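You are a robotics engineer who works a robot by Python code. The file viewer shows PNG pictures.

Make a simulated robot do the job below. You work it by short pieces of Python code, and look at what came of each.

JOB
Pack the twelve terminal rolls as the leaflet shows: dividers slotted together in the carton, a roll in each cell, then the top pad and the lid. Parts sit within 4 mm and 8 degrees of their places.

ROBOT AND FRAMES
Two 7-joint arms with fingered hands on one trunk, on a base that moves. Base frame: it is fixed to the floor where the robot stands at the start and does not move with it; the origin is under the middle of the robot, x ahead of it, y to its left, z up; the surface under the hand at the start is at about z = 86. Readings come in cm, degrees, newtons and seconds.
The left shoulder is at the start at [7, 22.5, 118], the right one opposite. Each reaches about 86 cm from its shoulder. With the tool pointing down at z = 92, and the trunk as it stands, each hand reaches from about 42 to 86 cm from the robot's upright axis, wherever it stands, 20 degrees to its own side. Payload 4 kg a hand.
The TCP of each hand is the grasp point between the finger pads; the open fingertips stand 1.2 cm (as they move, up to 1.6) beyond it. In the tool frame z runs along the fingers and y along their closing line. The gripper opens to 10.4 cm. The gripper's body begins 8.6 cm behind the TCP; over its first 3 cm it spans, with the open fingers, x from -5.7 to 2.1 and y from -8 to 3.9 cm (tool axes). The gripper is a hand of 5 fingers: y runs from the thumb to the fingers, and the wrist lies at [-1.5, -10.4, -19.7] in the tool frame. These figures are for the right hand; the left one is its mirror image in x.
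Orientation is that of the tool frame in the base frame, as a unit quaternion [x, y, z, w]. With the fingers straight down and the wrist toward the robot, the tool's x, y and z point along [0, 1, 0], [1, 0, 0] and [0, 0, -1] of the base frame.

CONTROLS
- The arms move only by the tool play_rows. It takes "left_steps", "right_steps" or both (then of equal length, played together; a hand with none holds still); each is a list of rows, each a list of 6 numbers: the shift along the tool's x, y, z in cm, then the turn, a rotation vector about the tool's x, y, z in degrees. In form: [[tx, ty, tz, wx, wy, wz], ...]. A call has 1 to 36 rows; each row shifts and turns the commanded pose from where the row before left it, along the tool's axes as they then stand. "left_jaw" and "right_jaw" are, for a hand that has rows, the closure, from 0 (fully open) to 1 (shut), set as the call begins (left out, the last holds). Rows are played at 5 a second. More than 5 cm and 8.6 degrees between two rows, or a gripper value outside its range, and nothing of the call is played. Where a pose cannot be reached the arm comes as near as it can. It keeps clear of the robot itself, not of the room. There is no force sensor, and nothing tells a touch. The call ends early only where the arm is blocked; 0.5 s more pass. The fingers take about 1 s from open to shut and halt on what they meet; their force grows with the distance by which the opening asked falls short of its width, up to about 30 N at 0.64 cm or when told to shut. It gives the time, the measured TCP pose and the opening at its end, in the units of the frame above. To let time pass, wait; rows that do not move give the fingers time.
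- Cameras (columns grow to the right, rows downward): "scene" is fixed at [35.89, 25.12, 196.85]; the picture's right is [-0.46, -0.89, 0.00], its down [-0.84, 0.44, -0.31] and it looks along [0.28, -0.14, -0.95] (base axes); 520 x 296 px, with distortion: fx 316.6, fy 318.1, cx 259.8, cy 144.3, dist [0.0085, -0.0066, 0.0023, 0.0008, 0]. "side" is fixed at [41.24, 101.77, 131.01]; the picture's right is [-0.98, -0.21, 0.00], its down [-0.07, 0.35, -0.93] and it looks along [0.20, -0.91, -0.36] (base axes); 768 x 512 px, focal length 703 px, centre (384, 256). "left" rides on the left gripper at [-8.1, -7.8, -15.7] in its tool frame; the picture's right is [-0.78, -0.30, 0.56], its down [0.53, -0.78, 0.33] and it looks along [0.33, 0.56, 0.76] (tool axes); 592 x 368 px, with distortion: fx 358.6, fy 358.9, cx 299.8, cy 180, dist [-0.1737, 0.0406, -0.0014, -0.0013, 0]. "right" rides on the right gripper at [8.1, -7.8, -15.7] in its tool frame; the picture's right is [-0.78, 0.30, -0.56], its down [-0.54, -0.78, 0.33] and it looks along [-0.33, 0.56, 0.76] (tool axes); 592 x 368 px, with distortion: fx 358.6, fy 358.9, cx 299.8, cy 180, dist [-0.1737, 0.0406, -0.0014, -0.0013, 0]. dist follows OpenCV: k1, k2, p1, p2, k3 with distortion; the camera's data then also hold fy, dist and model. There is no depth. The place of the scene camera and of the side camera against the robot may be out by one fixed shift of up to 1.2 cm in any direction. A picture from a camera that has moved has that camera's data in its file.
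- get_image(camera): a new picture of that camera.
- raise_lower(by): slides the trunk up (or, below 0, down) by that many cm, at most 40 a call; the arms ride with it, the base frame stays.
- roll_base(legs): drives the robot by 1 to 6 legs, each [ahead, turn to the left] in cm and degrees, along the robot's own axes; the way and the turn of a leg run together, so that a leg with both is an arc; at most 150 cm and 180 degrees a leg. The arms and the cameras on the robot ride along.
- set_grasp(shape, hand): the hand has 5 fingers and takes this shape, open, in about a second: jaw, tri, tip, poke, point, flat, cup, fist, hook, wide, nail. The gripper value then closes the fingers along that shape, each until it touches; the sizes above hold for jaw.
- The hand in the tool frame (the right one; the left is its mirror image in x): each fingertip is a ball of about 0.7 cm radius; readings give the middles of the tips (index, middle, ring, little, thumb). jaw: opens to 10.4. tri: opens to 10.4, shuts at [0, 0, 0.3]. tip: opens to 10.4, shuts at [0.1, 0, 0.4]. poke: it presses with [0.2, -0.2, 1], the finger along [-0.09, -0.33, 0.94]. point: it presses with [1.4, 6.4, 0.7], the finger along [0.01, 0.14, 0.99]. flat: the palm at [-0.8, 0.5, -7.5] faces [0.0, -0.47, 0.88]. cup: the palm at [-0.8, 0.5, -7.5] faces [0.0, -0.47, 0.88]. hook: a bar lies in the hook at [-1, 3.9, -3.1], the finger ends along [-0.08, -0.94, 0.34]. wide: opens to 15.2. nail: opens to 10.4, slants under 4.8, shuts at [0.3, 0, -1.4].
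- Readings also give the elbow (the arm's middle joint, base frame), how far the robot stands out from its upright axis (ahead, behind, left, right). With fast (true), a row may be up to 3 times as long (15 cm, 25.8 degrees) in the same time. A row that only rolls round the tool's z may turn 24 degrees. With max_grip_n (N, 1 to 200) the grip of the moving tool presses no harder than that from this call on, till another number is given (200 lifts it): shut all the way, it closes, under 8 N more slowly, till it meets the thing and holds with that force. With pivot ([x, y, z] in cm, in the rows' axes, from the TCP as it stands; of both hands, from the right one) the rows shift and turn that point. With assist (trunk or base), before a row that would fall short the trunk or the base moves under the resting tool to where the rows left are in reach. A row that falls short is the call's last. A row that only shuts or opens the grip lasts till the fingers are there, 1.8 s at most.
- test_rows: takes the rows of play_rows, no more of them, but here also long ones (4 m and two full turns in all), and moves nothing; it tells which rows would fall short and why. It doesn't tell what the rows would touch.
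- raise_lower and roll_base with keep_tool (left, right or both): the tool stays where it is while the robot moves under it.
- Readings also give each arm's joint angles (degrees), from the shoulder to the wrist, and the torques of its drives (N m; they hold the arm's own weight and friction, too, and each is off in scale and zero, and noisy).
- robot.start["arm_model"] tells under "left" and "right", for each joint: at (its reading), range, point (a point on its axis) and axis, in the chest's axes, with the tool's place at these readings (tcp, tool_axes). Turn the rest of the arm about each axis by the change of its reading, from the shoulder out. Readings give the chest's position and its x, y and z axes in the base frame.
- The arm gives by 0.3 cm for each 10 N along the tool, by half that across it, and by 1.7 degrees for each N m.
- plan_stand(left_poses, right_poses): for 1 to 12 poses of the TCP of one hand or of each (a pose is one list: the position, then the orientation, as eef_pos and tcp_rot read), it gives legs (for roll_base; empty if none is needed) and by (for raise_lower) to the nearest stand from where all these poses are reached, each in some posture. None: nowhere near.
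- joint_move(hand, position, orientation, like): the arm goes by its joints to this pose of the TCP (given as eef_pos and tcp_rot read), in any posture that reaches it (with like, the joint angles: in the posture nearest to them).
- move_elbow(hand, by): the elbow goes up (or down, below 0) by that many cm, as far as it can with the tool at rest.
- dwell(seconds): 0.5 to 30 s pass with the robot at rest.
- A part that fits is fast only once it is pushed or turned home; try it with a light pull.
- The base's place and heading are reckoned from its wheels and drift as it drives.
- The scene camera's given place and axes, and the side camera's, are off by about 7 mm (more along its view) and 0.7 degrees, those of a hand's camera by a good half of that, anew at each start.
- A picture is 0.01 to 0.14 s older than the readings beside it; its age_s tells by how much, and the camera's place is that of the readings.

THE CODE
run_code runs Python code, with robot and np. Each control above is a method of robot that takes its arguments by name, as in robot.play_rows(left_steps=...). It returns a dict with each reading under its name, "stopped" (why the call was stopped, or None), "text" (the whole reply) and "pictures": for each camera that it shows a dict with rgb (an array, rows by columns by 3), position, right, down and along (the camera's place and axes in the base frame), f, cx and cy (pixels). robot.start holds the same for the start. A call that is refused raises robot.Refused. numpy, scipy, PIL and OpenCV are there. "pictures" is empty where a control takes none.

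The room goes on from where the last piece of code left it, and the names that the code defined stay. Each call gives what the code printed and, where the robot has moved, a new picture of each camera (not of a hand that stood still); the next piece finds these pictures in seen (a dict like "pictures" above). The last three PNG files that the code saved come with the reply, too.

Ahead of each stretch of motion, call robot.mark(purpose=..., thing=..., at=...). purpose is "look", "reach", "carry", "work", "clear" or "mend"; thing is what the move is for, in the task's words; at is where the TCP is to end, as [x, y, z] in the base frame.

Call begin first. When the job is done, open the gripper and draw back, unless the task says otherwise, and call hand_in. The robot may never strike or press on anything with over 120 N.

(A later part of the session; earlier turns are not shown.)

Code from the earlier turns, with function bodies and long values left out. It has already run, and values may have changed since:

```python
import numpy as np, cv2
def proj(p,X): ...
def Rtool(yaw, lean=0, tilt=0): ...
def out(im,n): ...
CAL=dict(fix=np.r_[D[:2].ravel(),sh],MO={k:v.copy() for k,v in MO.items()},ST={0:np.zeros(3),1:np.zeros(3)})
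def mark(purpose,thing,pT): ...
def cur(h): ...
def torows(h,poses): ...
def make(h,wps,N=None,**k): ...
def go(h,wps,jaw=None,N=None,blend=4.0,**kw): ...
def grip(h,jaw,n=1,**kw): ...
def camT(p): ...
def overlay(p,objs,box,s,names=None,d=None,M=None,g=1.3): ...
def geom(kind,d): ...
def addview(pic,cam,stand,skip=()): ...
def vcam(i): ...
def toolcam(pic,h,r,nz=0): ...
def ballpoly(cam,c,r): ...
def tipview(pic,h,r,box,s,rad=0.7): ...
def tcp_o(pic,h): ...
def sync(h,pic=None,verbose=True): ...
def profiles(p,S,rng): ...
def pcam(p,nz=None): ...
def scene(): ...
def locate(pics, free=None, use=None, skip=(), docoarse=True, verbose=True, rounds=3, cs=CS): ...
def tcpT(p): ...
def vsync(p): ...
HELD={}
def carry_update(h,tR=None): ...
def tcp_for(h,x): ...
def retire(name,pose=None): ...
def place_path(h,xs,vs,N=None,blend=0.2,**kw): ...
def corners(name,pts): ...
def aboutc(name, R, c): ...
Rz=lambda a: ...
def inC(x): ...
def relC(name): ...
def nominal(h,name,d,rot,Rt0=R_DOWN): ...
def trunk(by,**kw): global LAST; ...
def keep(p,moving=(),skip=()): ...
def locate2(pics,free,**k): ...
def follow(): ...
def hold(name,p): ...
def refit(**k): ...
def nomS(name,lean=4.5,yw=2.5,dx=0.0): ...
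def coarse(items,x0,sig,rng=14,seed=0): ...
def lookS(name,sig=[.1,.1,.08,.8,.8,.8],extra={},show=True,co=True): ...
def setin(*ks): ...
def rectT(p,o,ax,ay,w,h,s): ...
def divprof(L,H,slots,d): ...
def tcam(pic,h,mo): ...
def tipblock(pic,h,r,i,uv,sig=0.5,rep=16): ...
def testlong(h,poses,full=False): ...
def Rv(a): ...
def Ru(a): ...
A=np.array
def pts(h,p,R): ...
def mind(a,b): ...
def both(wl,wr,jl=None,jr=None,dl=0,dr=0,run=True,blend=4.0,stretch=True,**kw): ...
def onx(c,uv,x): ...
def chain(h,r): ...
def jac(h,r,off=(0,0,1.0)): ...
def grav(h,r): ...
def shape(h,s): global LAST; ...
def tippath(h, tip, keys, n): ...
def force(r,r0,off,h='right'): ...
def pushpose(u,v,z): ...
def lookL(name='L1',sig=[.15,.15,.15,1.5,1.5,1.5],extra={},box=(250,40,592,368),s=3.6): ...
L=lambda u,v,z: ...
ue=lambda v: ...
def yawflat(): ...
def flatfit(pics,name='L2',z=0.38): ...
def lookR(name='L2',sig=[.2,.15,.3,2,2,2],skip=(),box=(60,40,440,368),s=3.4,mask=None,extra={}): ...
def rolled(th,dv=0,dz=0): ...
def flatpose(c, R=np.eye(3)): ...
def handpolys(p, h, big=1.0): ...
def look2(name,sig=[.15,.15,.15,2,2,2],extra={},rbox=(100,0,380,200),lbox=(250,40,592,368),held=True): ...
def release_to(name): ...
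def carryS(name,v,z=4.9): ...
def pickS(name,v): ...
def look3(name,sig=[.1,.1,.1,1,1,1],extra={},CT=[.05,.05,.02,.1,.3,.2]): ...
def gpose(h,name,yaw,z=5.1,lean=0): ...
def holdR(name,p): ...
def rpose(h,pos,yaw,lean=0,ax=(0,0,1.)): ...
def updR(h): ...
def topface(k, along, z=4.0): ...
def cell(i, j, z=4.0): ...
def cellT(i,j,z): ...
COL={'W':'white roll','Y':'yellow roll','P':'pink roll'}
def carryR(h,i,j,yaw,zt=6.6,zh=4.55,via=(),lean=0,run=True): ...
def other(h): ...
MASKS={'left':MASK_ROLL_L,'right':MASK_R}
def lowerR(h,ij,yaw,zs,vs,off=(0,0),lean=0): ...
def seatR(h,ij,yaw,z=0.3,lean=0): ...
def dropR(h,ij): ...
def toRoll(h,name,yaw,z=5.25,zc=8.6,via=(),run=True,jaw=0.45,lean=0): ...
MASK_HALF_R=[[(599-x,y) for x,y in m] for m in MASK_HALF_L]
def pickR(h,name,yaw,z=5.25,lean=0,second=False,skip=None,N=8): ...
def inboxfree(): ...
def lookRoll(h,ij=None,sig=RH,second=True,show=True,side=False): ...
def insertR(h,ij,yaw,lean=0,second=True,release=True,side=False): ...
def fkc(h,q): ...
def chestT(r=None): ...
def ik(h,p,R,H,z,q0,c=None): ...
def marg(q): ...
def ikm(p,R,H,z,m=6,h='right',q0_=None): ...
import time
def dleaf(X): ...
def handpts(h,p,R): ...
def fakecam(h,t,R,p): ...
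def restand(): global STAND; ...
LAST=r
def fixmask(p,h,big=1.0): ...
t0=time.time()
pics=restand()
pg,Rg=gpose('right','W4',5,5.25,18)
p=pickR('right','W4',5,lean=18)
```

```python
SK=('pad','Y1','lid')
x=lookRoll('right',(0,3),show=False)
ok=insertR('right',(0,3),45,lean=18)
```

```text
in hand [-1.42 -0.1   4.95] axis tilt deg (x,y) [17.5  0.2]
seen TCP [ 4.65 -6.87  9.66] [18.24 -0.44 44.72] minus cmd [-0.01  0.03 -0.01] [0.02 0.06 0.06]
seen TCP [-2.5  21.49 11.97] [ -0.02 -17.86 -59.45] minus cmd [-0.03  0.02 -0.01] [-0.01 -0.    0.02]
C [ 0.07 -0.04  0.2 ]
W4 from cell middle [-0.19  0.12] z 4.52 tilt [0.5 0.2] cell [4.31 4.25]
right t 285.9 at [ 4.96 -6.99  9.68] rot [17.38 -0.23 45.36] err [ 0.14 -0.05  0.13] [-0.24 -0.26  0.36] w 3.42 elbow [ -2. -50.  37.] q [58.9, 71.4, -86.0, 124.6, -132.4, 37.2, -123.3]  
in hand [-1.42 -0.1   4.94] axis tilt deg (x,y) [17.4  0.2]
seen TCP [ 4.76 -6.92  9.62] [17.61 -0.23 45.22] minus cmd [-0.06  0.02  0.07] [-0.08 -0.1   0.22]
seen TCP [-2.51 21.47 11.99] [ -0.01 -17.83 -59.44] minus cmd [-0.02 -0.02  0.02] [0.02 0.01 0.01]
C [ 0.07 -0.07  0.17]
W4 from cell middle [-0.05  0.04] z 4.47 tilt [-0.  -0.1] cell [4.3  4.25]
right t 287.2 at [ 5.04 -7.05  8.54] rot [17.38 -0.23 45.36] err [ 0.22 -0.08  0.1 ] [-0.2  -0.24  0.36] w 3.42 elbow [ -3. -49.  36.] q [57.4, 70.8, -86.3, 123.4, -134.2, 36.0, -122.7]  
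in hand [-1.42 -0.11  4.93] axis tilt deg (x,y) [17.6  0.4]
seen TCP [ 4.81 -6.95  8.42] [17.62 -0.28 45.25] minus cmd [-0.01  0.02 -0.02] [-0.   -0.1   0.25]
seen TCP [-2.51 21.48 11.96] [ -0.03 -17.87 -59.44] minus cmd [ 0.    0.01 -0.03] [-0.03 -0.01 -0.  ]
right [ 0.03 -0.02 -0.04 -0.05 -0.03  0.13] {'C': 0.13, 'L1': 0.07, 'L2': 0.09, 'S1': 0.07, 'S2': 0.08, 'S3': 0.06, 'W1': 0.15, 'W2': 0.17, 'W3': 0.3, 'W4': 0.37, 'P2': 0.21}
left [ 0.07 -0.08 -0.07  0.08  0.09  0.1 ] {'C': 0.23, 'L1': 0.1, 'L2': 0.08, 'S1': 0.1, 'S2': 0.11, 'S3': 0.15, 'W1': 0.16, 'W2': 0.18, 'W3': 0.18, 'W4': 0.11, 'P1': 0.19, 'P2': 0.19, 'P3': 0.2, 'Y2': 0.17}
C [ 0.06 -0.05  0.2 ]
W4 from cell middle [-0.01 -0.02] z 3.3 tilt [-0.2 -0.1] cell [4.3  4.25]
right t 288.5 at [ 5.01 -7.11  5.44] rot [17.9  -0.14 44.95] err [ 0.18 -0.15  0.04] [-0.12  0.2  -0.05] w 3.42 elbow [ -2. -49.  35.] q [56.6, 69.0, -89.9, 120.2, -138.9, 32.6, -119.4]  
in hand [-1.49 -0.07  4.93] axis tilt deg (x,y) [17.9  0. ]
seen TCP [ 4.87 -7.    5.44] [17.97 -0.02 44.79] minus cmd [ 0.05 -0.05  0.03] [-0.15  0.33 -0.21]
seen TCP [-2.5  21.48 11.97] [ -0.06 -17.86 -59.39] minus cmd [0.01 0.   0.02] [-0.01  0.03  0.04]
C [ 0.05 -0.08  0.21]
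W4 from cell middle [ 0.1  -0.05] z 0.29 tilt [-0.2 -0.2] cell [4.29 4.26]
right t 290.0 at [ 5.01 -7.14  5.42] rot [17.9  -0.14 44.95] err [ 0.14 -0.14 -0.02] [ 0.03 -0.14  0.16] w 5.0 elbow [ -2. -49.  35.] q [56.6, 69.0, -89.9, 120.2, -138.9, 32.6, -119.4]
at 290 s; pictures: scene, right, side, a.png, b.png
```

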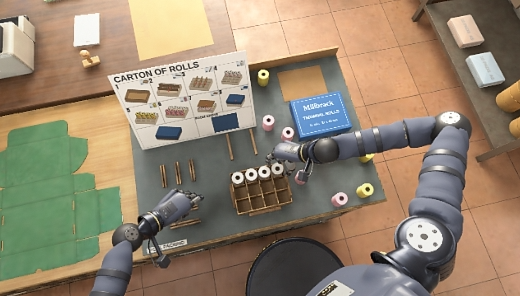

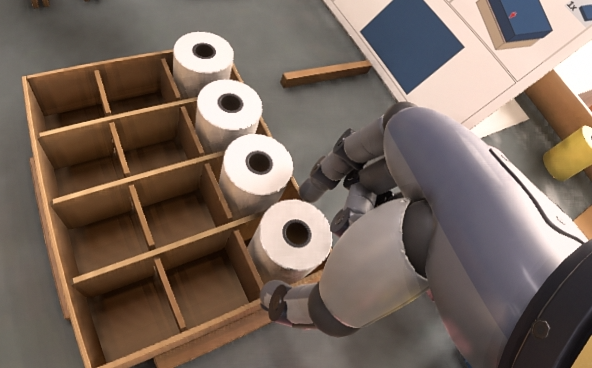

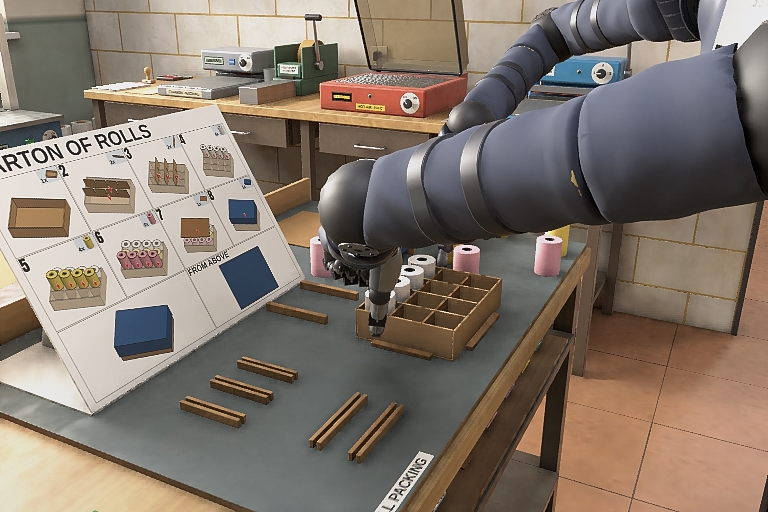

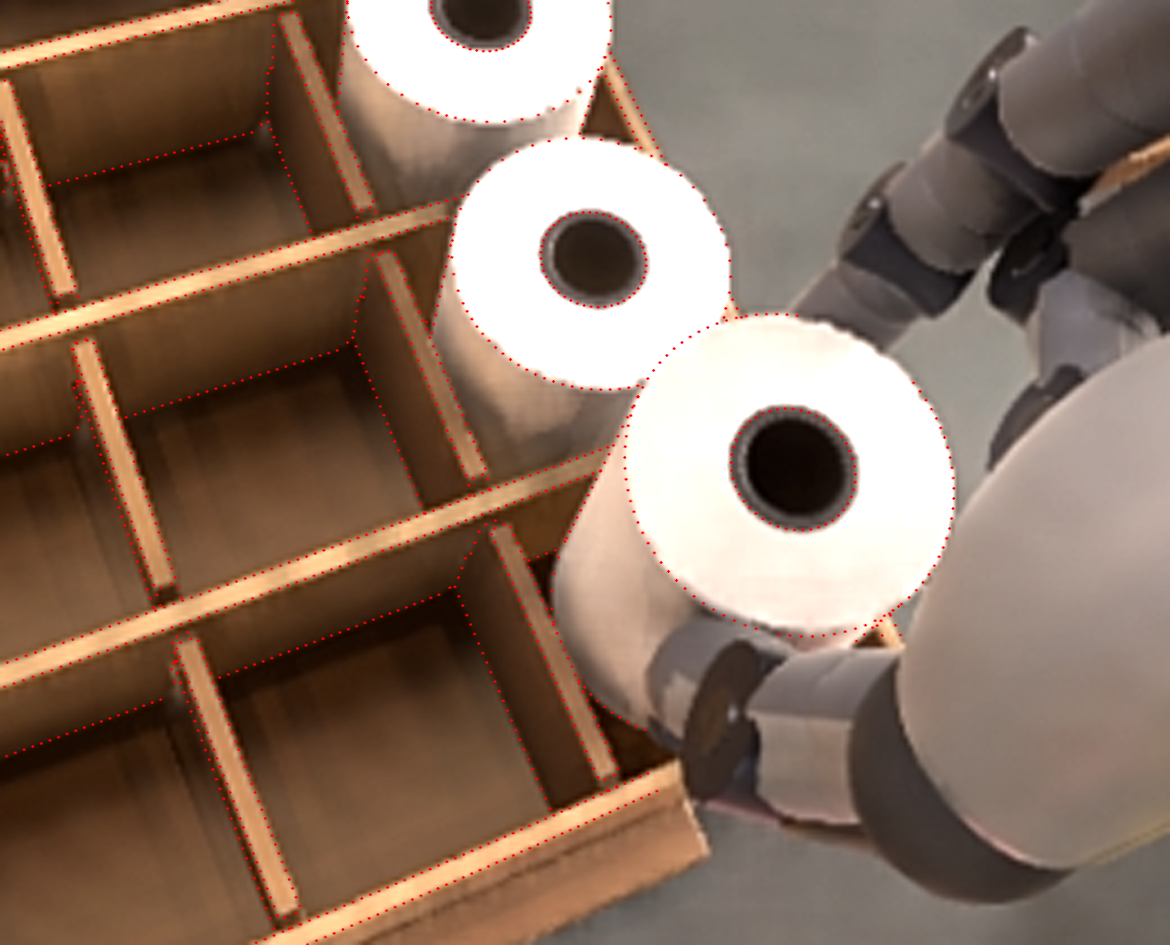

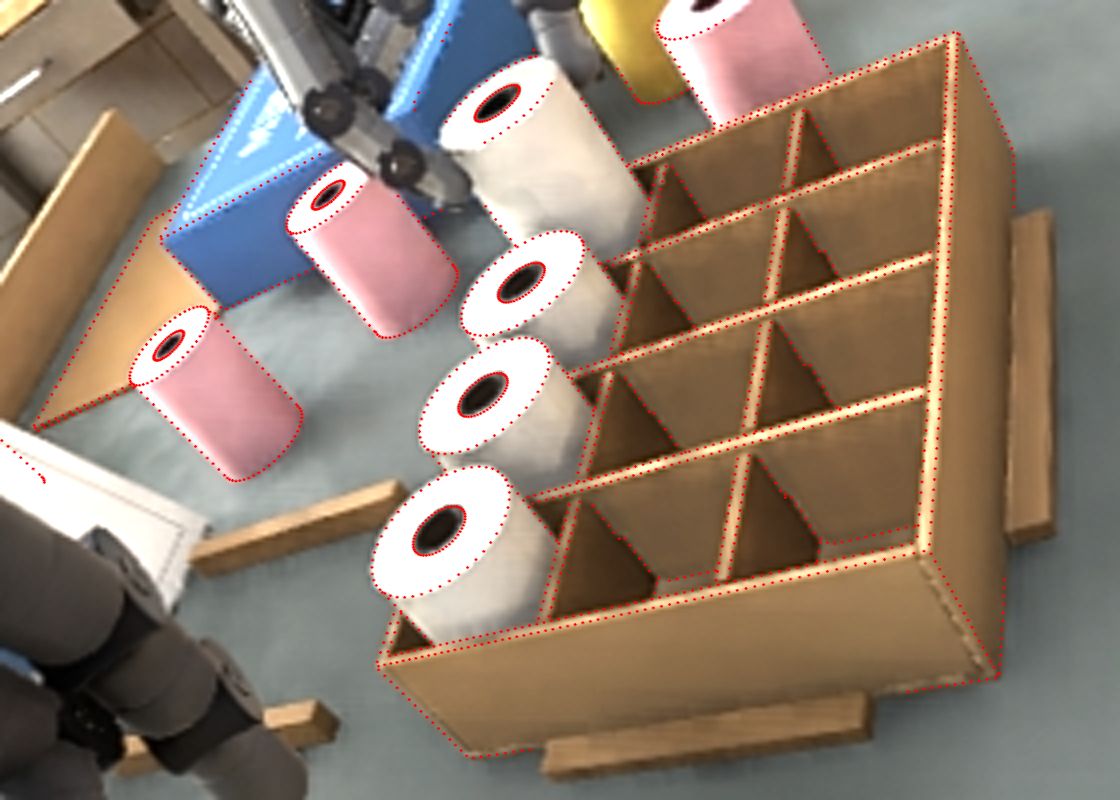

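```python
def leafmin(h,wps):
    rows,ps=make(h,wps); return [float(dleaf(handpts(h,p_,R_)).min().round(1)) for p_,R_ in ps]
p0,R0=cur('right'); pg,Rg=gpose('right','Y1',5,5.25,18); mark('reach','yellow roll',pg)
wps=[(p0+[0,0,3.4],None,1.6,1.0),(A([24,-13,9.0]),Rtool(12,18),4,5),(pg+[0,0,3.5],Rg,4,1.0),(pg+[0,0,2.1],None,1.4)]
print(leafmin('right',wps))
if min(leafmin('right',wps))>4.5:
    go('right',wps)
    p=pickR('right','Y1',5,lean=18,skip=('pad',))
    out(overlay(pcam(p),scene(),(150,100,450,368),4.0),'a.png')
```

```text
[20.1, 20.9, 20.5, 18.0, 14.9, 12.0, 9.9, 8.5, 7.6, 7.6, 8.8, 8.8, 7.0, 6.0, 5.8]
right t 293.3 at [ 41.44 -10.7    7.56] rot [18.24 -0.31  5.28] err [ 0.2  -0.08  0.24] [ 0.27 -0.29  0.28] w 5.05 elbow [  5. -34.  34.] q [68.4, 41.2, -79.8, 45.0, -104.0, 34.9, -143.6]  
right nz [ 0.09 -0.04 -0.    0.06  0.05  0.  ] {'Y1': (114, 0.43)}
  Y1 [ 41.18 -10.43   0.     0.     0.     0.09] +- [0.05 0.04 0.   0.   0.   0.  ]
seen TCP [ 41.39 -10.55   7.52] [18.14 -0.35  5.21] minus cmd [0.15 0.08 0.2 ] [ 0.17 -0.34  0.21]
right t 294.5 at [ 41.17 -10.51   5.18] rot [18.29  0.18  4.78] err [-0.02  0.08 -0.04] [ 0.28  0.21 -0.22] w 5.05 elbow [  5. -33.  33.] q [66.4, 39.4, -79.5, 41.9, -102.9, 32.9, -145.0]  
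right t 296.0 at [ 41.15 -10.51   5.19] rot [18.29  0.18  4.78] err [-0.04  0.08 -0.03] [ 0.28  0.21 -0.22] w 3.44 elbow [  5. -33.  33.] q [66.4, 39.4, -79.5, 41.9, -102.9, 32.9, -145.0]  
right nz [ 0.    0.01  0.01 -0.    0.   -0.  ] {'Y1': (118, 0.3)}
  Y1 [ 41.14 -10.34   0.     0.08  -0.28   0.09] +- [0.09 0.09 0.03 0.25 0.26 0.  ]
in hand [-1.48 -0.04  5.01] axis tilt deg (x,y) [17.9 -0.3]
seen TCP [ 41.2  -10.5    5.22] [18.23  0.06  4.83] minus cmd [0.   0.09 0.01] [ 0.22  0.08 -0.17]
[0.13, 2.36, 0.44] [-0.02, -2.7, 0.32]
at 296 s; pictures: scene, right, side, a.png
```

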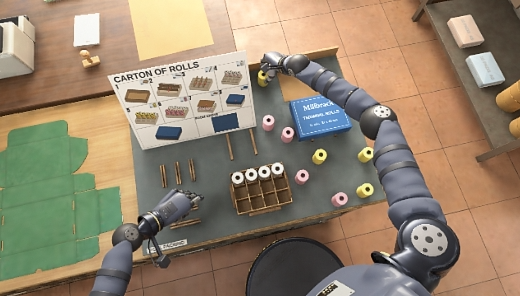

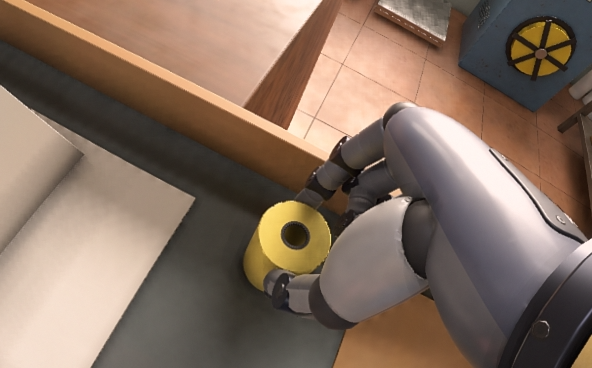

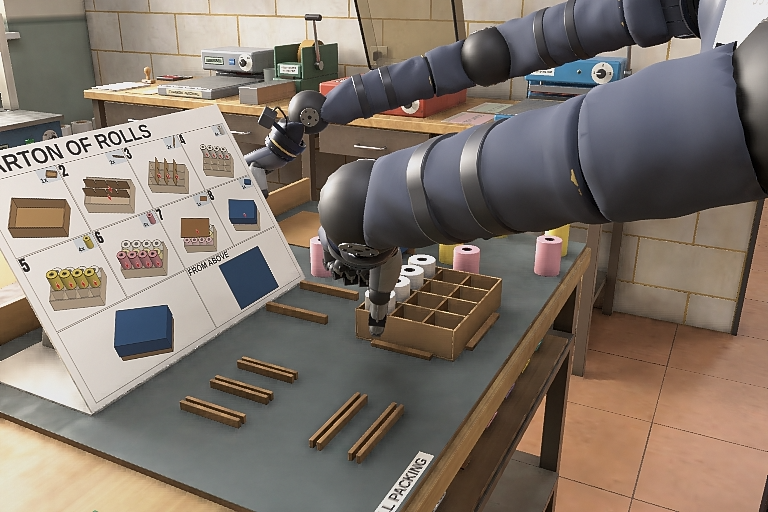

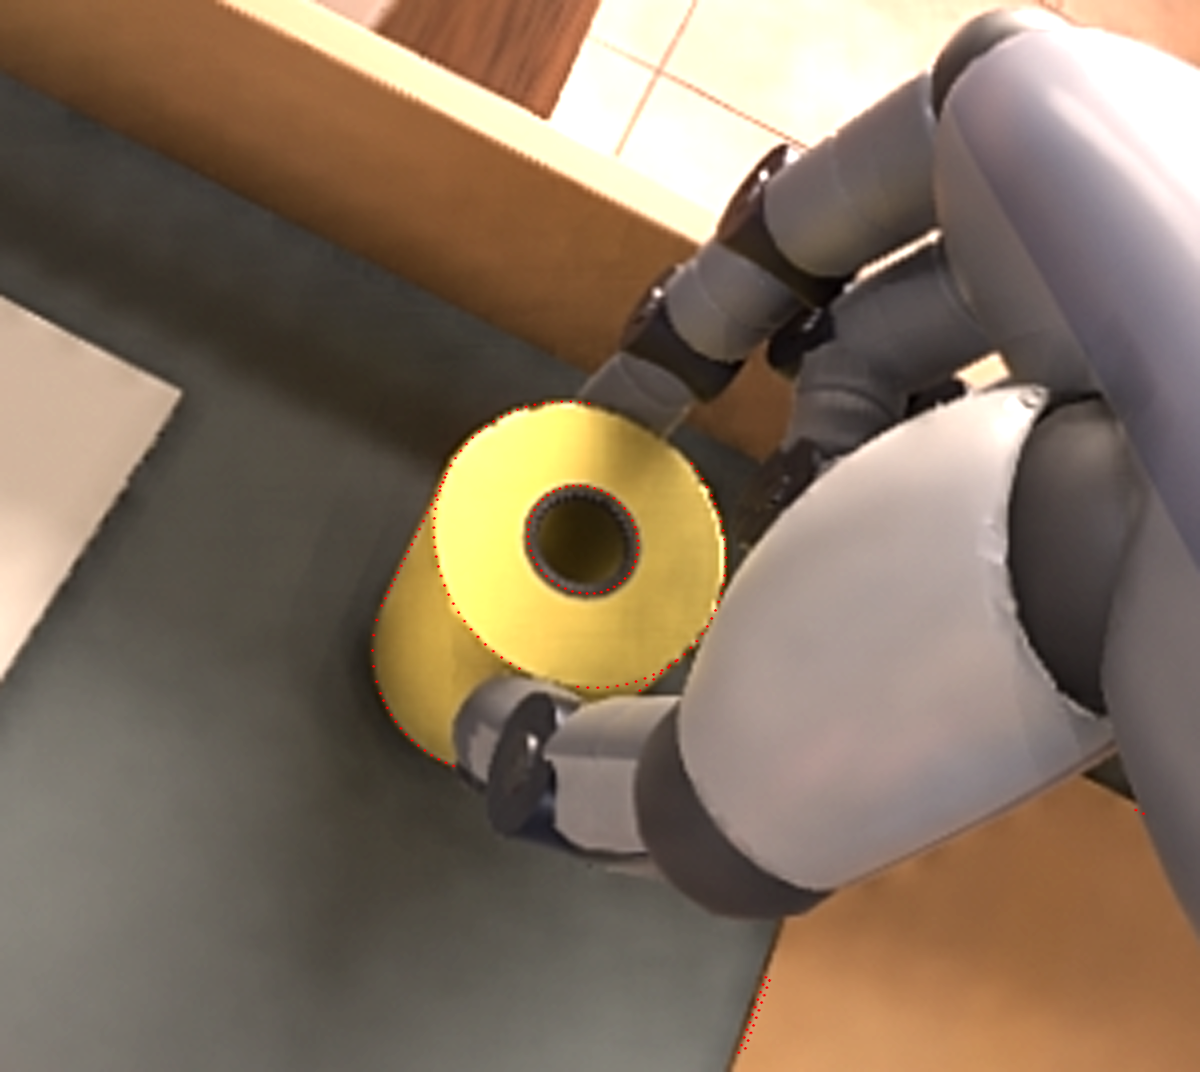

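```python
SK=('pad','lid')
via=[(A([24,-12.5,12.5]),Rtool(14,18),4,5)]
p0,R0=cur('right'); pt,Rt=rpose('right',cellT(1,3,4.55),52,18)
print(leafmin('right',[(p0+[0,0,7.2],None,2.5,1.5)]+via+[(pt+[0,0,2.6],Rt,3.5,1.5),(pt,None,0.9)]))
if carryR('right',1,3,52,zt=7.2,lean=18,via=via,run=False):
    carryR('right',1,3,52,zt=7.2,lean=18,via=via)
    x=lookRoll('right',(1,3))
```

```text
[5.4, 6.1, 7.0, 8.5, 8.2, 6.9, 7.2, 8.6, 10.3, 12.3, 14.8, 17.6, 20.6, 23.6, 26.0, 26.9, 26.8, 26.4, 26.1]
19 rows: every row is in reach
right t 300.2 at [ 0.22 -7.24  9.74] rot [18.06  0.43 51.9 ] err [-0.05 -0.25 -0.03] [-0.14 -0.03 -0.1 ] w 3.41 elbow [ -3. -50.  37.] q [59.3, 72.7, -88.8, 129.9, -131.6, 36.6, -126.8]  
in hand [-1.41 -0.05  5.  ] axis tilt deg (x,y) [17.9 -0.7]
seen TCP [ 0.11 -7.09  9.64] [18.32  0.62 51.85] minus cmd [-0.17 -0.1  -0.13] [-0.12  0.29 -0.16]
seen TCP [-2.46 21.5  11.94] [  0.03 -17.89 -59.49] minus cmd [ 0.04  0.02 -0.04] [ 0.02 -0.09 -0.07]
right [-0.08  0.09  0.04 -0.09 -0.07  0.17] {'C': 0.12, 'L1': 0.12, 'L2': 0.1, 'S1': 0.09, 'S2': 0.07, 'S3': 0.07, 'W1': 0.19, 'W2': 0.16, 'W3': 0.24, 'W4': 0.37, 'Y1': 0.57, 'P3': 0.2}
left [ 0.08 -0.04 -0.07  0.11  0.06  0.15] {'C': 0.23, 'L1': 0.07, 'L2': 0.07, 'S1': 0.08, 'S2': 0.08, 'S3': 0.2, 'W1': 0.18, 'W2': 0.14, 'W3': 0.13, 'W4': 0.18, 'Y1': 0.09, 'P1': 0.18, 'P2': 0.17, 'P3': 0.17}
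C [ 0.06 -0.    0.13]
Y1 from cell middle [-0.23 -0.15] z 4.45 tilt [0.2 0. ] cell [4.18 4.23]
at 300 s; pictures: scene, right, side, a.png, b.png
```

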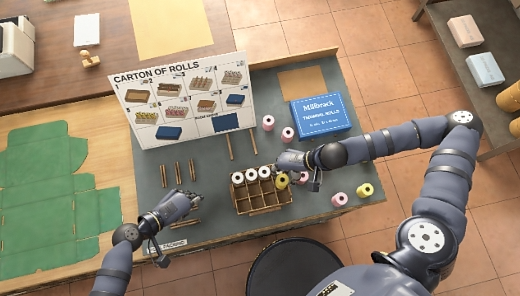

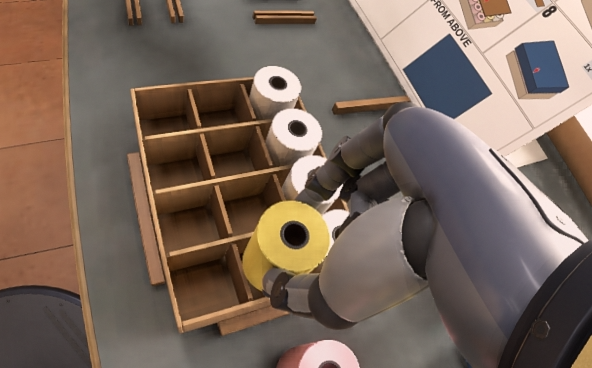

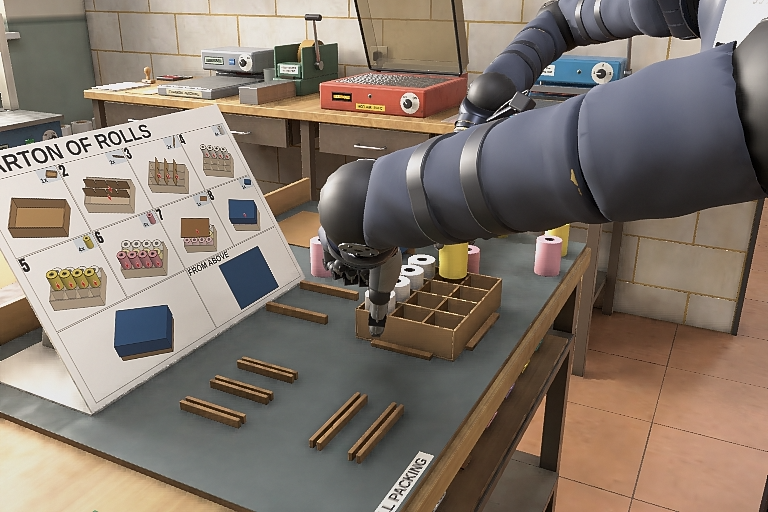

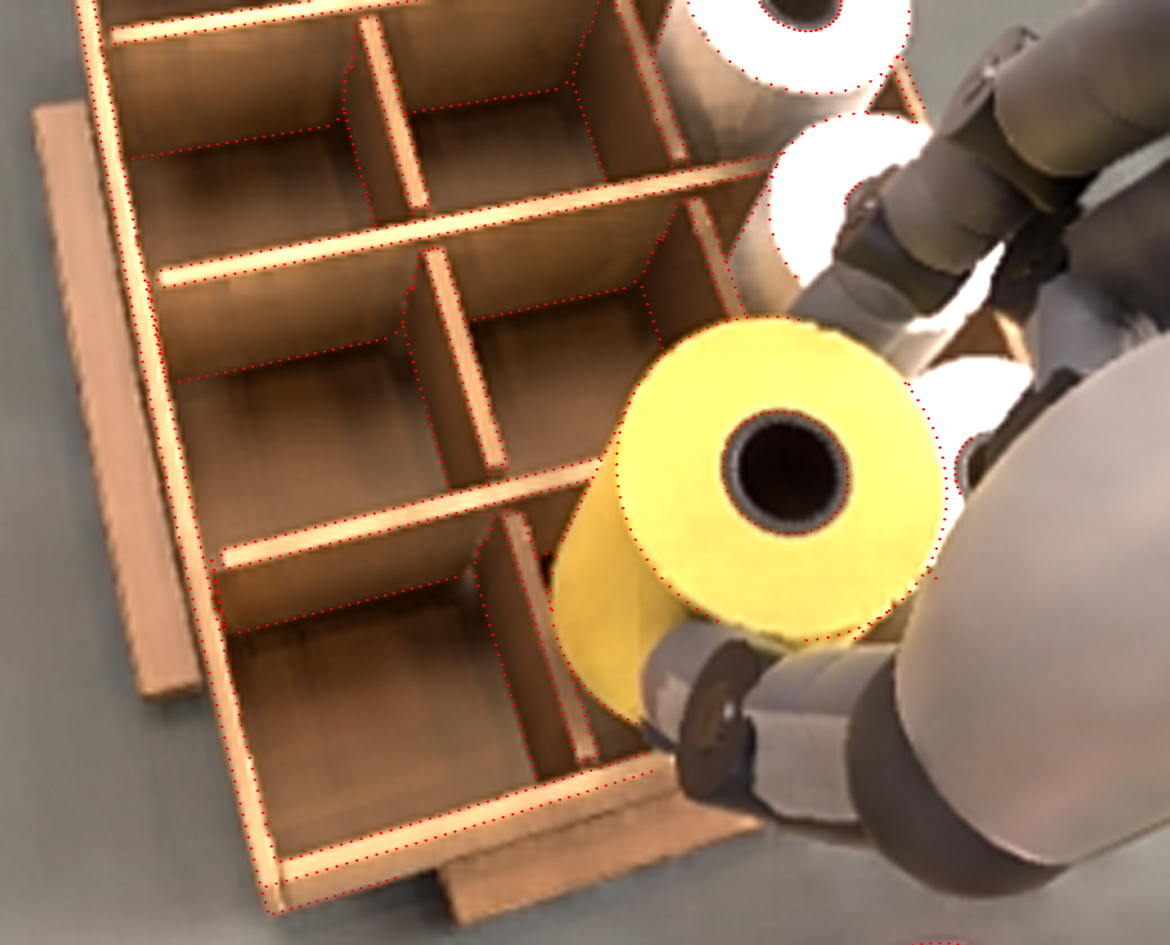

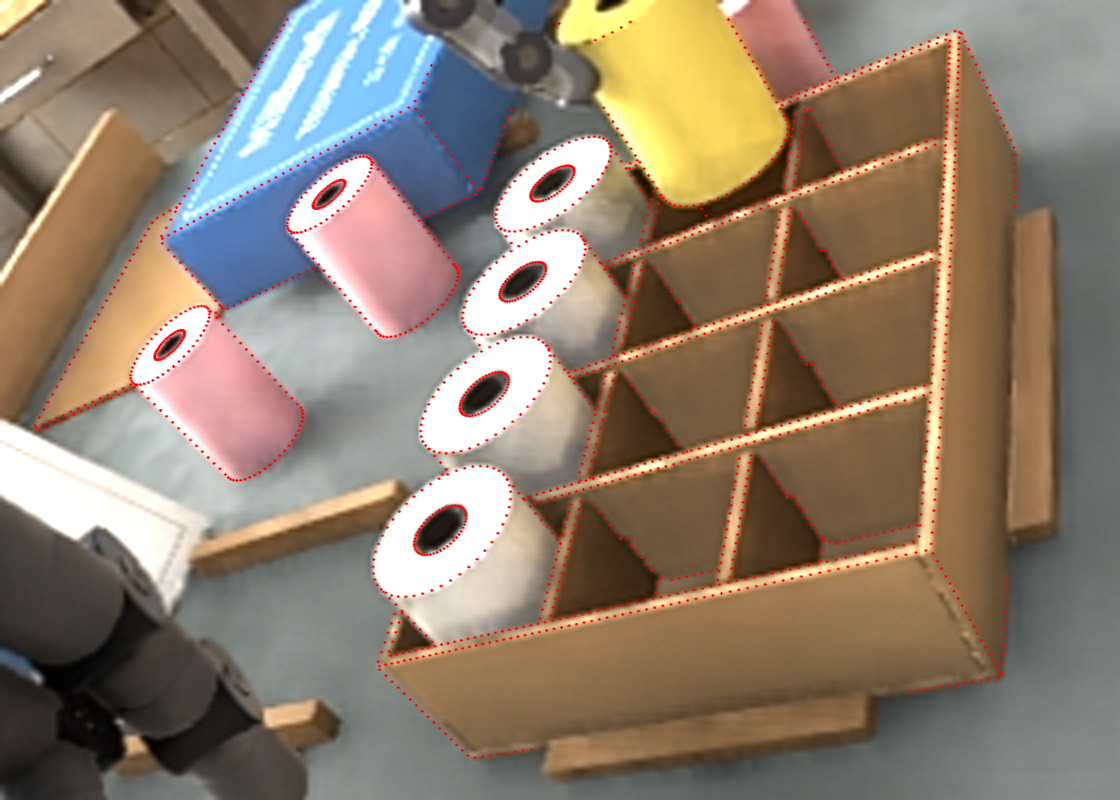

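```python
def centreR(h,ij,yaw,lean=0,z=4.4,second=True):
    go(h,[rpose(h,cellT(*ij,z),yaw,lean)+(0.2,)],N=2); updR(h); return lookRoll(h,ij,second=second,show=False)
def insertR(h,ij,yaw,lean=0,second=True,release=True,side=False):
    name=HELD[h][0]; d0=HELD[h][1].copy()
    for it in range(2):
        c,w=cell(*ij); e=relC(name)[:2]-c
        if (abs(e)<(w-4.01)/2+(0.0 if it==0 else 0.03)).all(): break
        centreR(h,ij,yaw,lean,z=4.42,second=second)
    lowerR(h,ij,yaw,[min(4.35,relC(name)[2]-0.1),3.3],[0.15,0.35],lean=lean)
    x=lookRoll(h,ij,second=second,side=side)
    if abs(x[2]-3.3)>0.3 or max(abs(x[3:5]))>2.5 or np.linalg.norm(HELD[h][1]-d0)>0.2: print('NOT ENTERED'); return False
    seatR(h,ij,yaw,z=0.28,lean=lean)
    x=lookRoll(h,ij,second=second,show=False,side=side)
    if x[2]>0.6: print('NOT DOWN'); return False
    if release:
        p0,R0=cur(h); mark('clear',COL[name[0]],p0+[0,0,3]); grip(h,0.52); dropR(h,ij)
    return True
ok=insertR('right',(1,3),52,lean=18)
```

```text
right t 300.9 at [ 0.5  -6.97  9.63] rot [18.01  0.51 52.01] err [ 0.17 -0.04  0.02] [ 0.08 -0.25  0.01] w 3.41 elbow [ -3. -50.  37.] q [59.4, 72.3, -88.7, 129.4, -131.4, 36.6, -127.0]  
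in hand [-1.4  -0.06  4.97] axis tilt deg (x,y) [17.9 -0.8]
seen TCP [ 0.34 -6.89  9.59] [18.31  0.51 51.86] minus cmd [ 0.01  0.03 -0.02] [ 0.27 -0.02 -0.15]
seen TCP [-2.45 21.5  11.92] [  0.02 -17.89 -59.48] minus cmd [ 0.01  0.   -0.02] [-0.01  0.01  0.  ]
C [ 0.07 -0.    0.17]
Y1 from cell middle [-0.01  0.05] z 4.43 tilt [ 0.3 -0.1] cell [4.18 4.23]
right t 302.1 at [ 0.57 -6.98  8.51] rot [17.49  0.72 52.35] err [ 0.21 -0.07  0.05] [-0.38 -0.58  0.36] w 3.41 elbow [ -2. -50.  37.] q [58.2, 71.3, -89.2, 128.2, -133.0, 36.2, -127.1]  
in hand [-1.38 -0.06  4.97] axis tilt deg (x,y) [17.7 -0.9]
seen TCP [ 0.35 -6.9   8.45] [17.63  0.76 52.34] minus cmd [-0.    0.01 -0.01] [-0.33 -0.45  0.34]
seen TCP [-2.47 21.51 11.94] [  0.   -17.89 -59.49] minus cmd [-0.02  0.01  0.02] [-0.01  0.01 -0.02]
right [-0.05 -0.01 -0.03  0.01 -0.06  0.12] {'C': 0.13, 'L1': 0.09, 'L2': 0.09, 'S1': 0.08, 'S2': 0.07, 'S3': 0.09, 'W1': 0.16, 'W2': 0.14, 'W3': 0.16, 'W4': 0.49, 'Y1': 0.42, 'P1': 0.96, 'P3': 0.16}
left [ 0.06 -0.02 -0.07  0.13  0.09  0.13] {'C': 0.2, 'L1': 0.11, 'L2': 0.07, 'S1': 0.09, 'S2': 0.18, 'S3': 0.17, 'W1': 0.19, 'W2': 0.15, 'W3': 0.15, 'W4': 0.16, 'Y1': 0.13, 'P1': 0.24, 'P2': 0.18, 'P3': 0.21, 'Y2': 0.39}
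C [0.06 0.   0.14]
Y1 from cell middle [ 0.04 -0.02] z 3.29 tilt [-0.1 -0.3] cell [4.18 4.23]
right t 303.4 at [ 0.42 -7.13  5.37] rot [18.07  0.92 52.08] err [ 0.07 -0.24 -0.06] [0.05 0.1  0.08] w 3.44 elbow [ -2. -49.  36.] q [57.1, 69.6, -92.8, 124.9, -138.0, 32.6, -124.0]  
in hand [-1.42 -0.06  4.94] axis tilt deg (x,y) [17.7 -0.4]
seen TCP [ 0.35 -6.98  5.43] [18.02  0.97 51.84] minus cmd [ 0.   -0.09 -0.  ] [-0.02  0.1  -0.16]
seen TCP [-2.45 21.53 11.96] [ -0.02 -17.88 -59.5 ] minus cmd [0.01 0.01 0.01] [ 0.    0.03 -0.01]
C [ 0.06 -0.02  0.08]
Y1 from cell middle [ 0.04 -0.1 ] z 0.29 tilt [-0.4  0.4] cell [4.22 4.23]
right t 304.9 at [ 0.45 -7.15  5.42] rot [18.07  0.92 52.08] err [ 0.09 -0.16 -0.01] [0.06 0.   0.24] w 4.95 elbow [ -2. -49.  36.] q [57.2, 69.6, -92.8, 124.9, -138.0, 32.7, -124.0]
at 305 s; pictures: scene, right, side, a.png, b.png
```

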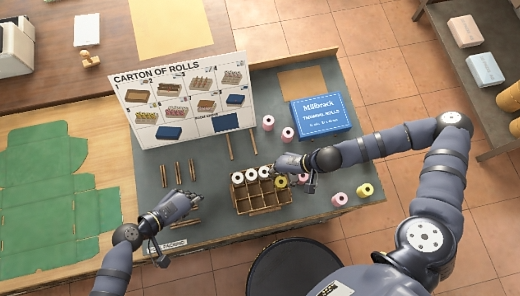

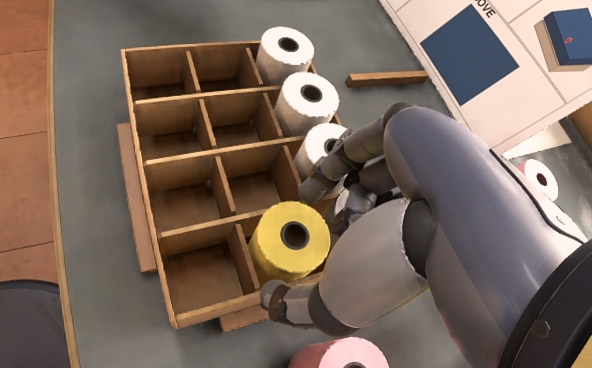

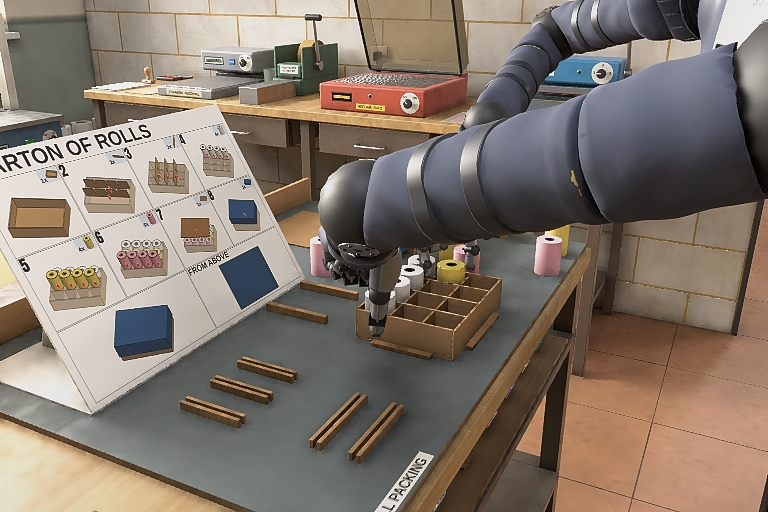

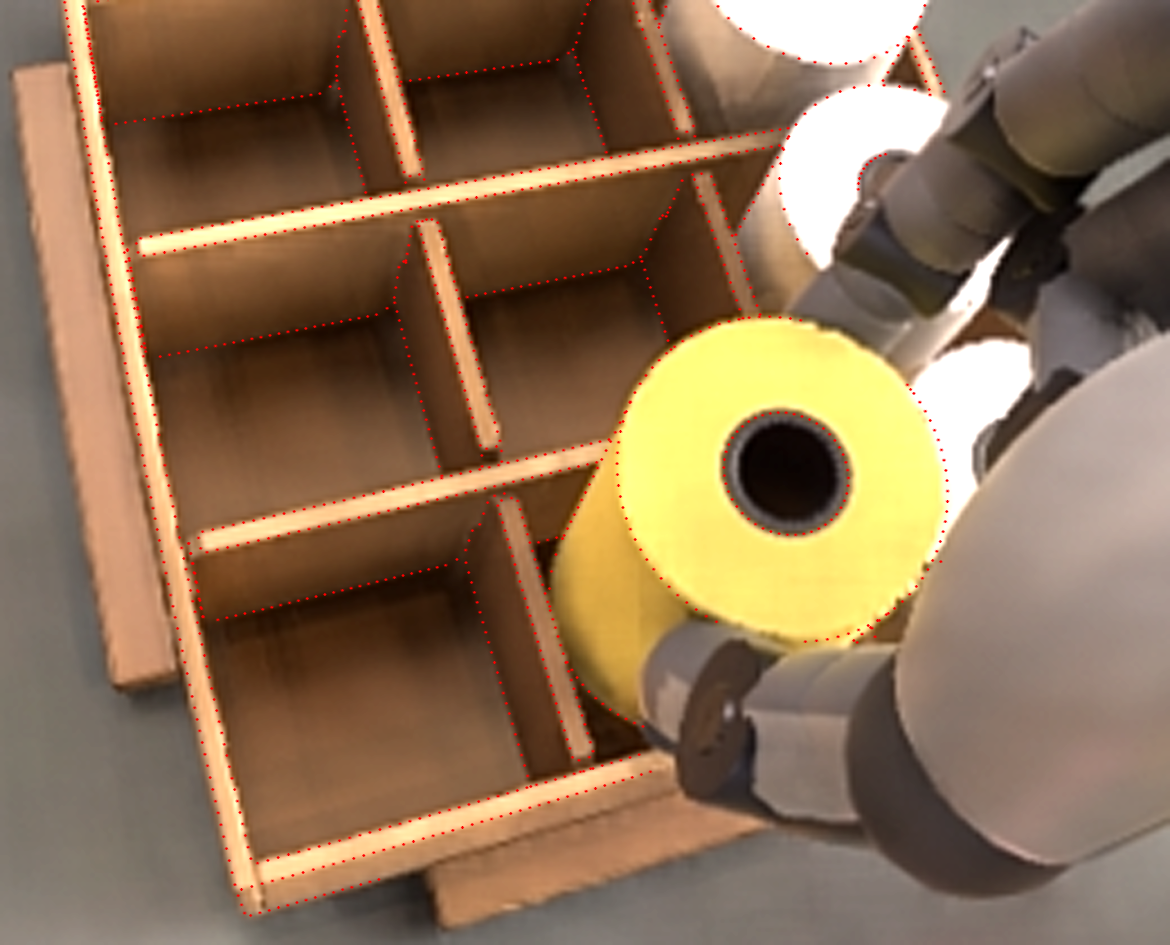

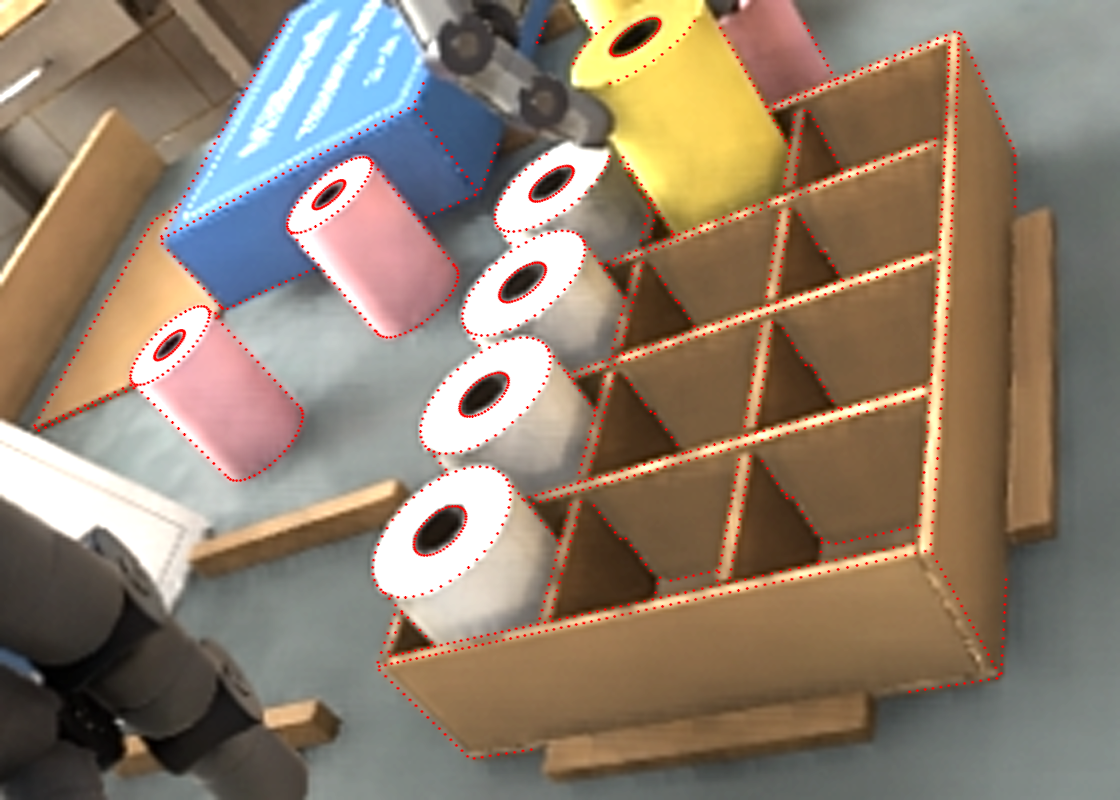

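```python
p0,R0=cur('right')
def chk(name,yaw,lean,ij,py=47,start=None):
    pg,Rg=gpose('right',name,yaw,5.25,lean); Rp=Rtool(py,lean); c=cellT(*ij,5.5-0.35)-Rp@A([0.06,0,0.35])
    poses=[(p0+[0,0,3.4],R0),(pg+[0,0,3.5],Rg),(pg,Rg),(pg+[0,0,7],Rg),(c+[0,0,6.8],Rp),(c,Rp),(c+[0,0,3.4],Rp)]
    t=robot.test_rows(right_steps=torows('right',poses)); s=t['text'].split('\n')[0]
    qs=[ikm(p_,R_,28.85,43,m=3) for p_,R_ in poses[2:6]]
    print(name,yaw,lean,ij,s[:150],[round(q[1],1) for q in qs],qs[0][0].round(0),qs[1][0].round(0))
for name,ij in[('Y2',(1,2)),('Y4',(1,1)),('Y3',(1,0)),('P4',(2,3)),('P3',(2,2)),('P2',(2,1)),('P1',(2,0))]:
    for yaw,lean in([(45,0),(45,15),(60,15),(60,22),(30,15)] if name in('Y3','P4','P3') else [(45,0),(30,10),(45,15)]): chk(name,yaw,lean,ij)
```

```text
Y2 45 0 (1, 2) every row is in reach [np.float64(0.0), np.float64(0.0), np.float64(0.0), np.float64(0.0)] [  56.   91.  -97.  127. -152.   30. -126.] [  68.   98.  -95.  134. -131.   37. -142.]
Y2 30 10 (1, 2) every row is in reach [np.float64(0.0), np.float64(0.0), np.float64(0.0), np.float64(0.0)] [  55.   92.  -97.  126. -157.   28. -104.] [  67.   99.  -96.  133. -134.   34. -122.]
Y2 45 15 (1, 2) every row is in reach [np.float64(0.0), np.float64(0.0), np.float64(0.0), np.float64(0.0)] [  56.   92.  -97.  118. -105.   15. -164.] [  63.   99.  -91.  125.  -94.   26. -169.]
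Y4 45 0 (1, 1) every row is in reach [np.float64(0.0), np.float64(0.0), np.float64(0.0), np.float64(0.0)] [  40.  111.  -97.  119. -147.   -2. -139.] [  26.  123.  -80.  125. -157.   -7. -121.]
Y4 30 10 (1, 1) every row is in reach [np.float64(0.0), np.float64(0.0), np.float64(0.0), np.float64(0.0)] [  44.  111. -101.  117. -137.   -4. -133.] [  27.  122.  -83.  124. -146.   -8. -115.]
Y4 45 15 (1, 1) every row is in reach [np.float64(0.0), np.float64(0.0), np.float64(0.0), np.float64(0.0)] [  18.  108.  -80.  108. -161.  -23. -111.] [  13.  120.  -73.  114. -161.  -27. -106.]
Y3 45 0 (1, 0) right hand would fall short: row 2, 4, 5, 6, 7 (row 2: joint 4 at its end (1 is at the shoulder); short by 9.6 cm and 6.0 degrees; another posture of  [np.float64(0.0), np.float64(2.2), np.float64(0.0), np.float64(0.0)] [  73.  126. -133.  138. -161.   12. -145.] [  47.  130. -108.  141. -125.   -1. -169.]
Y3 45 15 (1, 0) right hand would fall short: row 5 (row 5: joint 4 at its end (1 is at the shoulder); short by 34.1 cm and 2.0 degrees; another posture of the arm rea [np.float64(0.0), np.float64(0.0), np.float64(0.0), np.float64(0.0)] [  38.  114. -109.  129. -129.  -12. -157.] [  31.  127.  -97.  137. -152.  -14. -128.]
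Y3 60 15 (1, 0) every row is in reach [np.float64(0.0), np.float64(0.0), np.float64(0.0), np.float64(0.0)] [  24.  112.  -94.  125. -161.  -17. -132.] [  16.  125.  -84.  132. -161.  -23. -126.]
Y3 60 22 (1, 0) every row is in reach [np.float64(0.0), np.float64(0.0), np.float64(0.0), np.float64(0.0)] [  11.  110.  -83.  120. -161.  -25. -125.] [   9.  123.  -78.  128. -161.  -31. -121.]
Y3 30 15 (1, 0) right hand would fall short: row 5, 6, 7 (row 5: joint 4 at its end (1 is at the shoulder); short by 39.5 cm and 16.0 degrees; another posture of the  [np.float64(0.0), np.float64(0.1), np.float64(0.0), np.float64(0.0)] [  70.  125. -132.  133. -151.    3. -134.] [  47.  132. -110.  141. -137.   -3. -138.]
P4 45 0 (2, 3) right hand would fall short: row 2, 3, 4, 5, 6 (row 2: joint 4 at its end (1 is at the shoulder); short by 10.5 cm and 10.0 degrees; another posture o [np.float64(3.6), np.float64(7.2), np.float64(2.4), np.float64(1.2)] [  89.  115. -144.  141. -161.   24. -139.] [  55.  114. -109.  141. -161.   12. -127.]
P4 45 15 (2, 3) right hand would fall short: row 2, 4, 5, 6, 7 (row 2: joint 4, 5 at its end (1 is at the shoulder); short by 2.1 cm and 1.0 degrees; another posture  [np.float64(0.0), np.float64(3.2), np.float64(0.7), np.float64(0.0)] [  78.  111. -137.  140. -161.   15. -127.] [  42.  115.  -97.  141. -107.    3. -169.]
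P4 60 15 (2, 3) right hand would fall short: row 5, 6 (row 5: joint 4 at its end (1 is at the shoulder); short by 18.9 cm and 13.0 degrees; another posture of the arm [np.float64(0.0), np.float64(1.3), np.float64(0.7), np.float64(0.0)] [  38.  103.  -99.  136. -146.    5. -143.] [  13.  116.  -70.  141. -161.   -5. -119.]
P4 60 22 (2, 3) every row is in reach [np.float64(0.0), np.float64(0.0), np.float64(0.0), np.float64(0.0)] [   9.  103.  -72.  131. -161.   -6. -121.] [   8.  117.  -66.  139. -161.  -11. -114.]
P4 30 15 (2, 3) right hand would fall short: row 2, 3, 4, 5 (row 2: joint 4, 5 at its end (1 is at the shoulder); short by 9.3 cm and 10.0 degrees; another posture of [np.float64(1.9), np.float64(5.3), np.float64(0.7), np.float64(0.0)] [  88.  119. -144.  141. -161.   20. -122.] [  61.  118. -116.  141. -161.    7. -111.]
P3 45 0 (2, 2) right hand would fall short: row 5 (row 5: joint 4 at its end (1 is at the shoulder); short by 12.3 cm and 1.0 degrees; another posture of the arm rea [np.float64(0.0), np.float64(1.2), np.float64(0.1), np.float64(0.8)] [  20.   76.  -60.  136. -161.   52. -120.] [  53.   82.  -81.  141. -145.   53. -122.]
P3 45 15 (2, 2) every row is in reach [np.float64(0.0), np.float64(0.0), np.float64(0.0), np.float64(0.0)] [  54.   83.  -96.  130. -151.   27. -115.] [  66.   89.  -96.  137. -132.   34. -127.]
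P3 60 15 (2, 2) every row is in reach [np.float64(0.0), np.float64(0.0), np.float64(0.0), np.float64(0.0)] [  58.   82.  -97.  124. -116.   22. -158.] [  69.   88.  -95.  131. -104.   31. -163.]
P3 60 22 (2, 2) right hand would fall short: row 2, 3, 4 (row 2: joint 7 at its end (1 is at the shoulder); short by 0.5 cm and 1.0 degrees; another posture of the ar [np.float64(0.6), np.float64(1.0), np.float64(0.0), np.float64(0.0)] [ 100.   77. -144.  121.  -96.   11. -169.] [ 115.   86. -144.  128.  -92.   27. -169.]
P3 30 15 (2, 2) every row is in reach [np.float64(0.0), np.float64(0.6), np.float64(0.0), np.float64(0.0)] [  -3.   77.  -38.  134. -161.   43. -104.] [  57.   88.  -89.  141. -150.   43. -100.]
P2 45 0 (2, 1) every row is in reach [np.float64(0.0), np.float64(0.0), np.float64(0.0), np.float64(0.0)] [  67.   70.  -96.  107. -132.   35. -138.] [  77.   74.  -95.  113. -122.   43. -144.]
P2 30 10 (2, 1) every row is in reach [np.float64(0.0), np.float64(0.0), np.float64(0.0), np.float64(0.0)] [  65.   72.  -95.  107. -136.   34. -118.] [  75.   76.  -95.  114. -125.   41. -125.]
P2 45 15 (2, 1) every row is in reach [np.float64(0.0), np.float64(0.0), np.float64(0.0), np.float64(0.0)] [  66.   72.  -95.   99.  -96.   25. -166.] [  75.   76.  -94.  105.  -93.   34. -164.]
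P1 45 0 (2, 0) every row is in reach [np.float64(0.0), np.float64(0.0), np.float64(0.0), np.float64(0.0)] [  71.   58.  -95.   91. -122.   36. -146.] [  79.   61.  -95.   97. -116.   43. -149.]
P1 30 10 (2, 0) every row is in reach [np.float64(0.0), np.float64(0.0), np.float64(0.0), np.float64(0.0)] [  70.   59.  -95.   92. -126.   34. -126.] [  78.   63.  -94.   98. -119.   42. -130.]
P1 45 15 (2, 0) every row is in reach [np.float64(0.5), np.float64(0.0), np.float64(0.0), np.float64(0.0)] [  70.   59.  -96.   84.  -90.   28. -169.] [  77.   62.  -93.   89.  -88.   36. -168.]
at 305 s; pictures: scene, side
```

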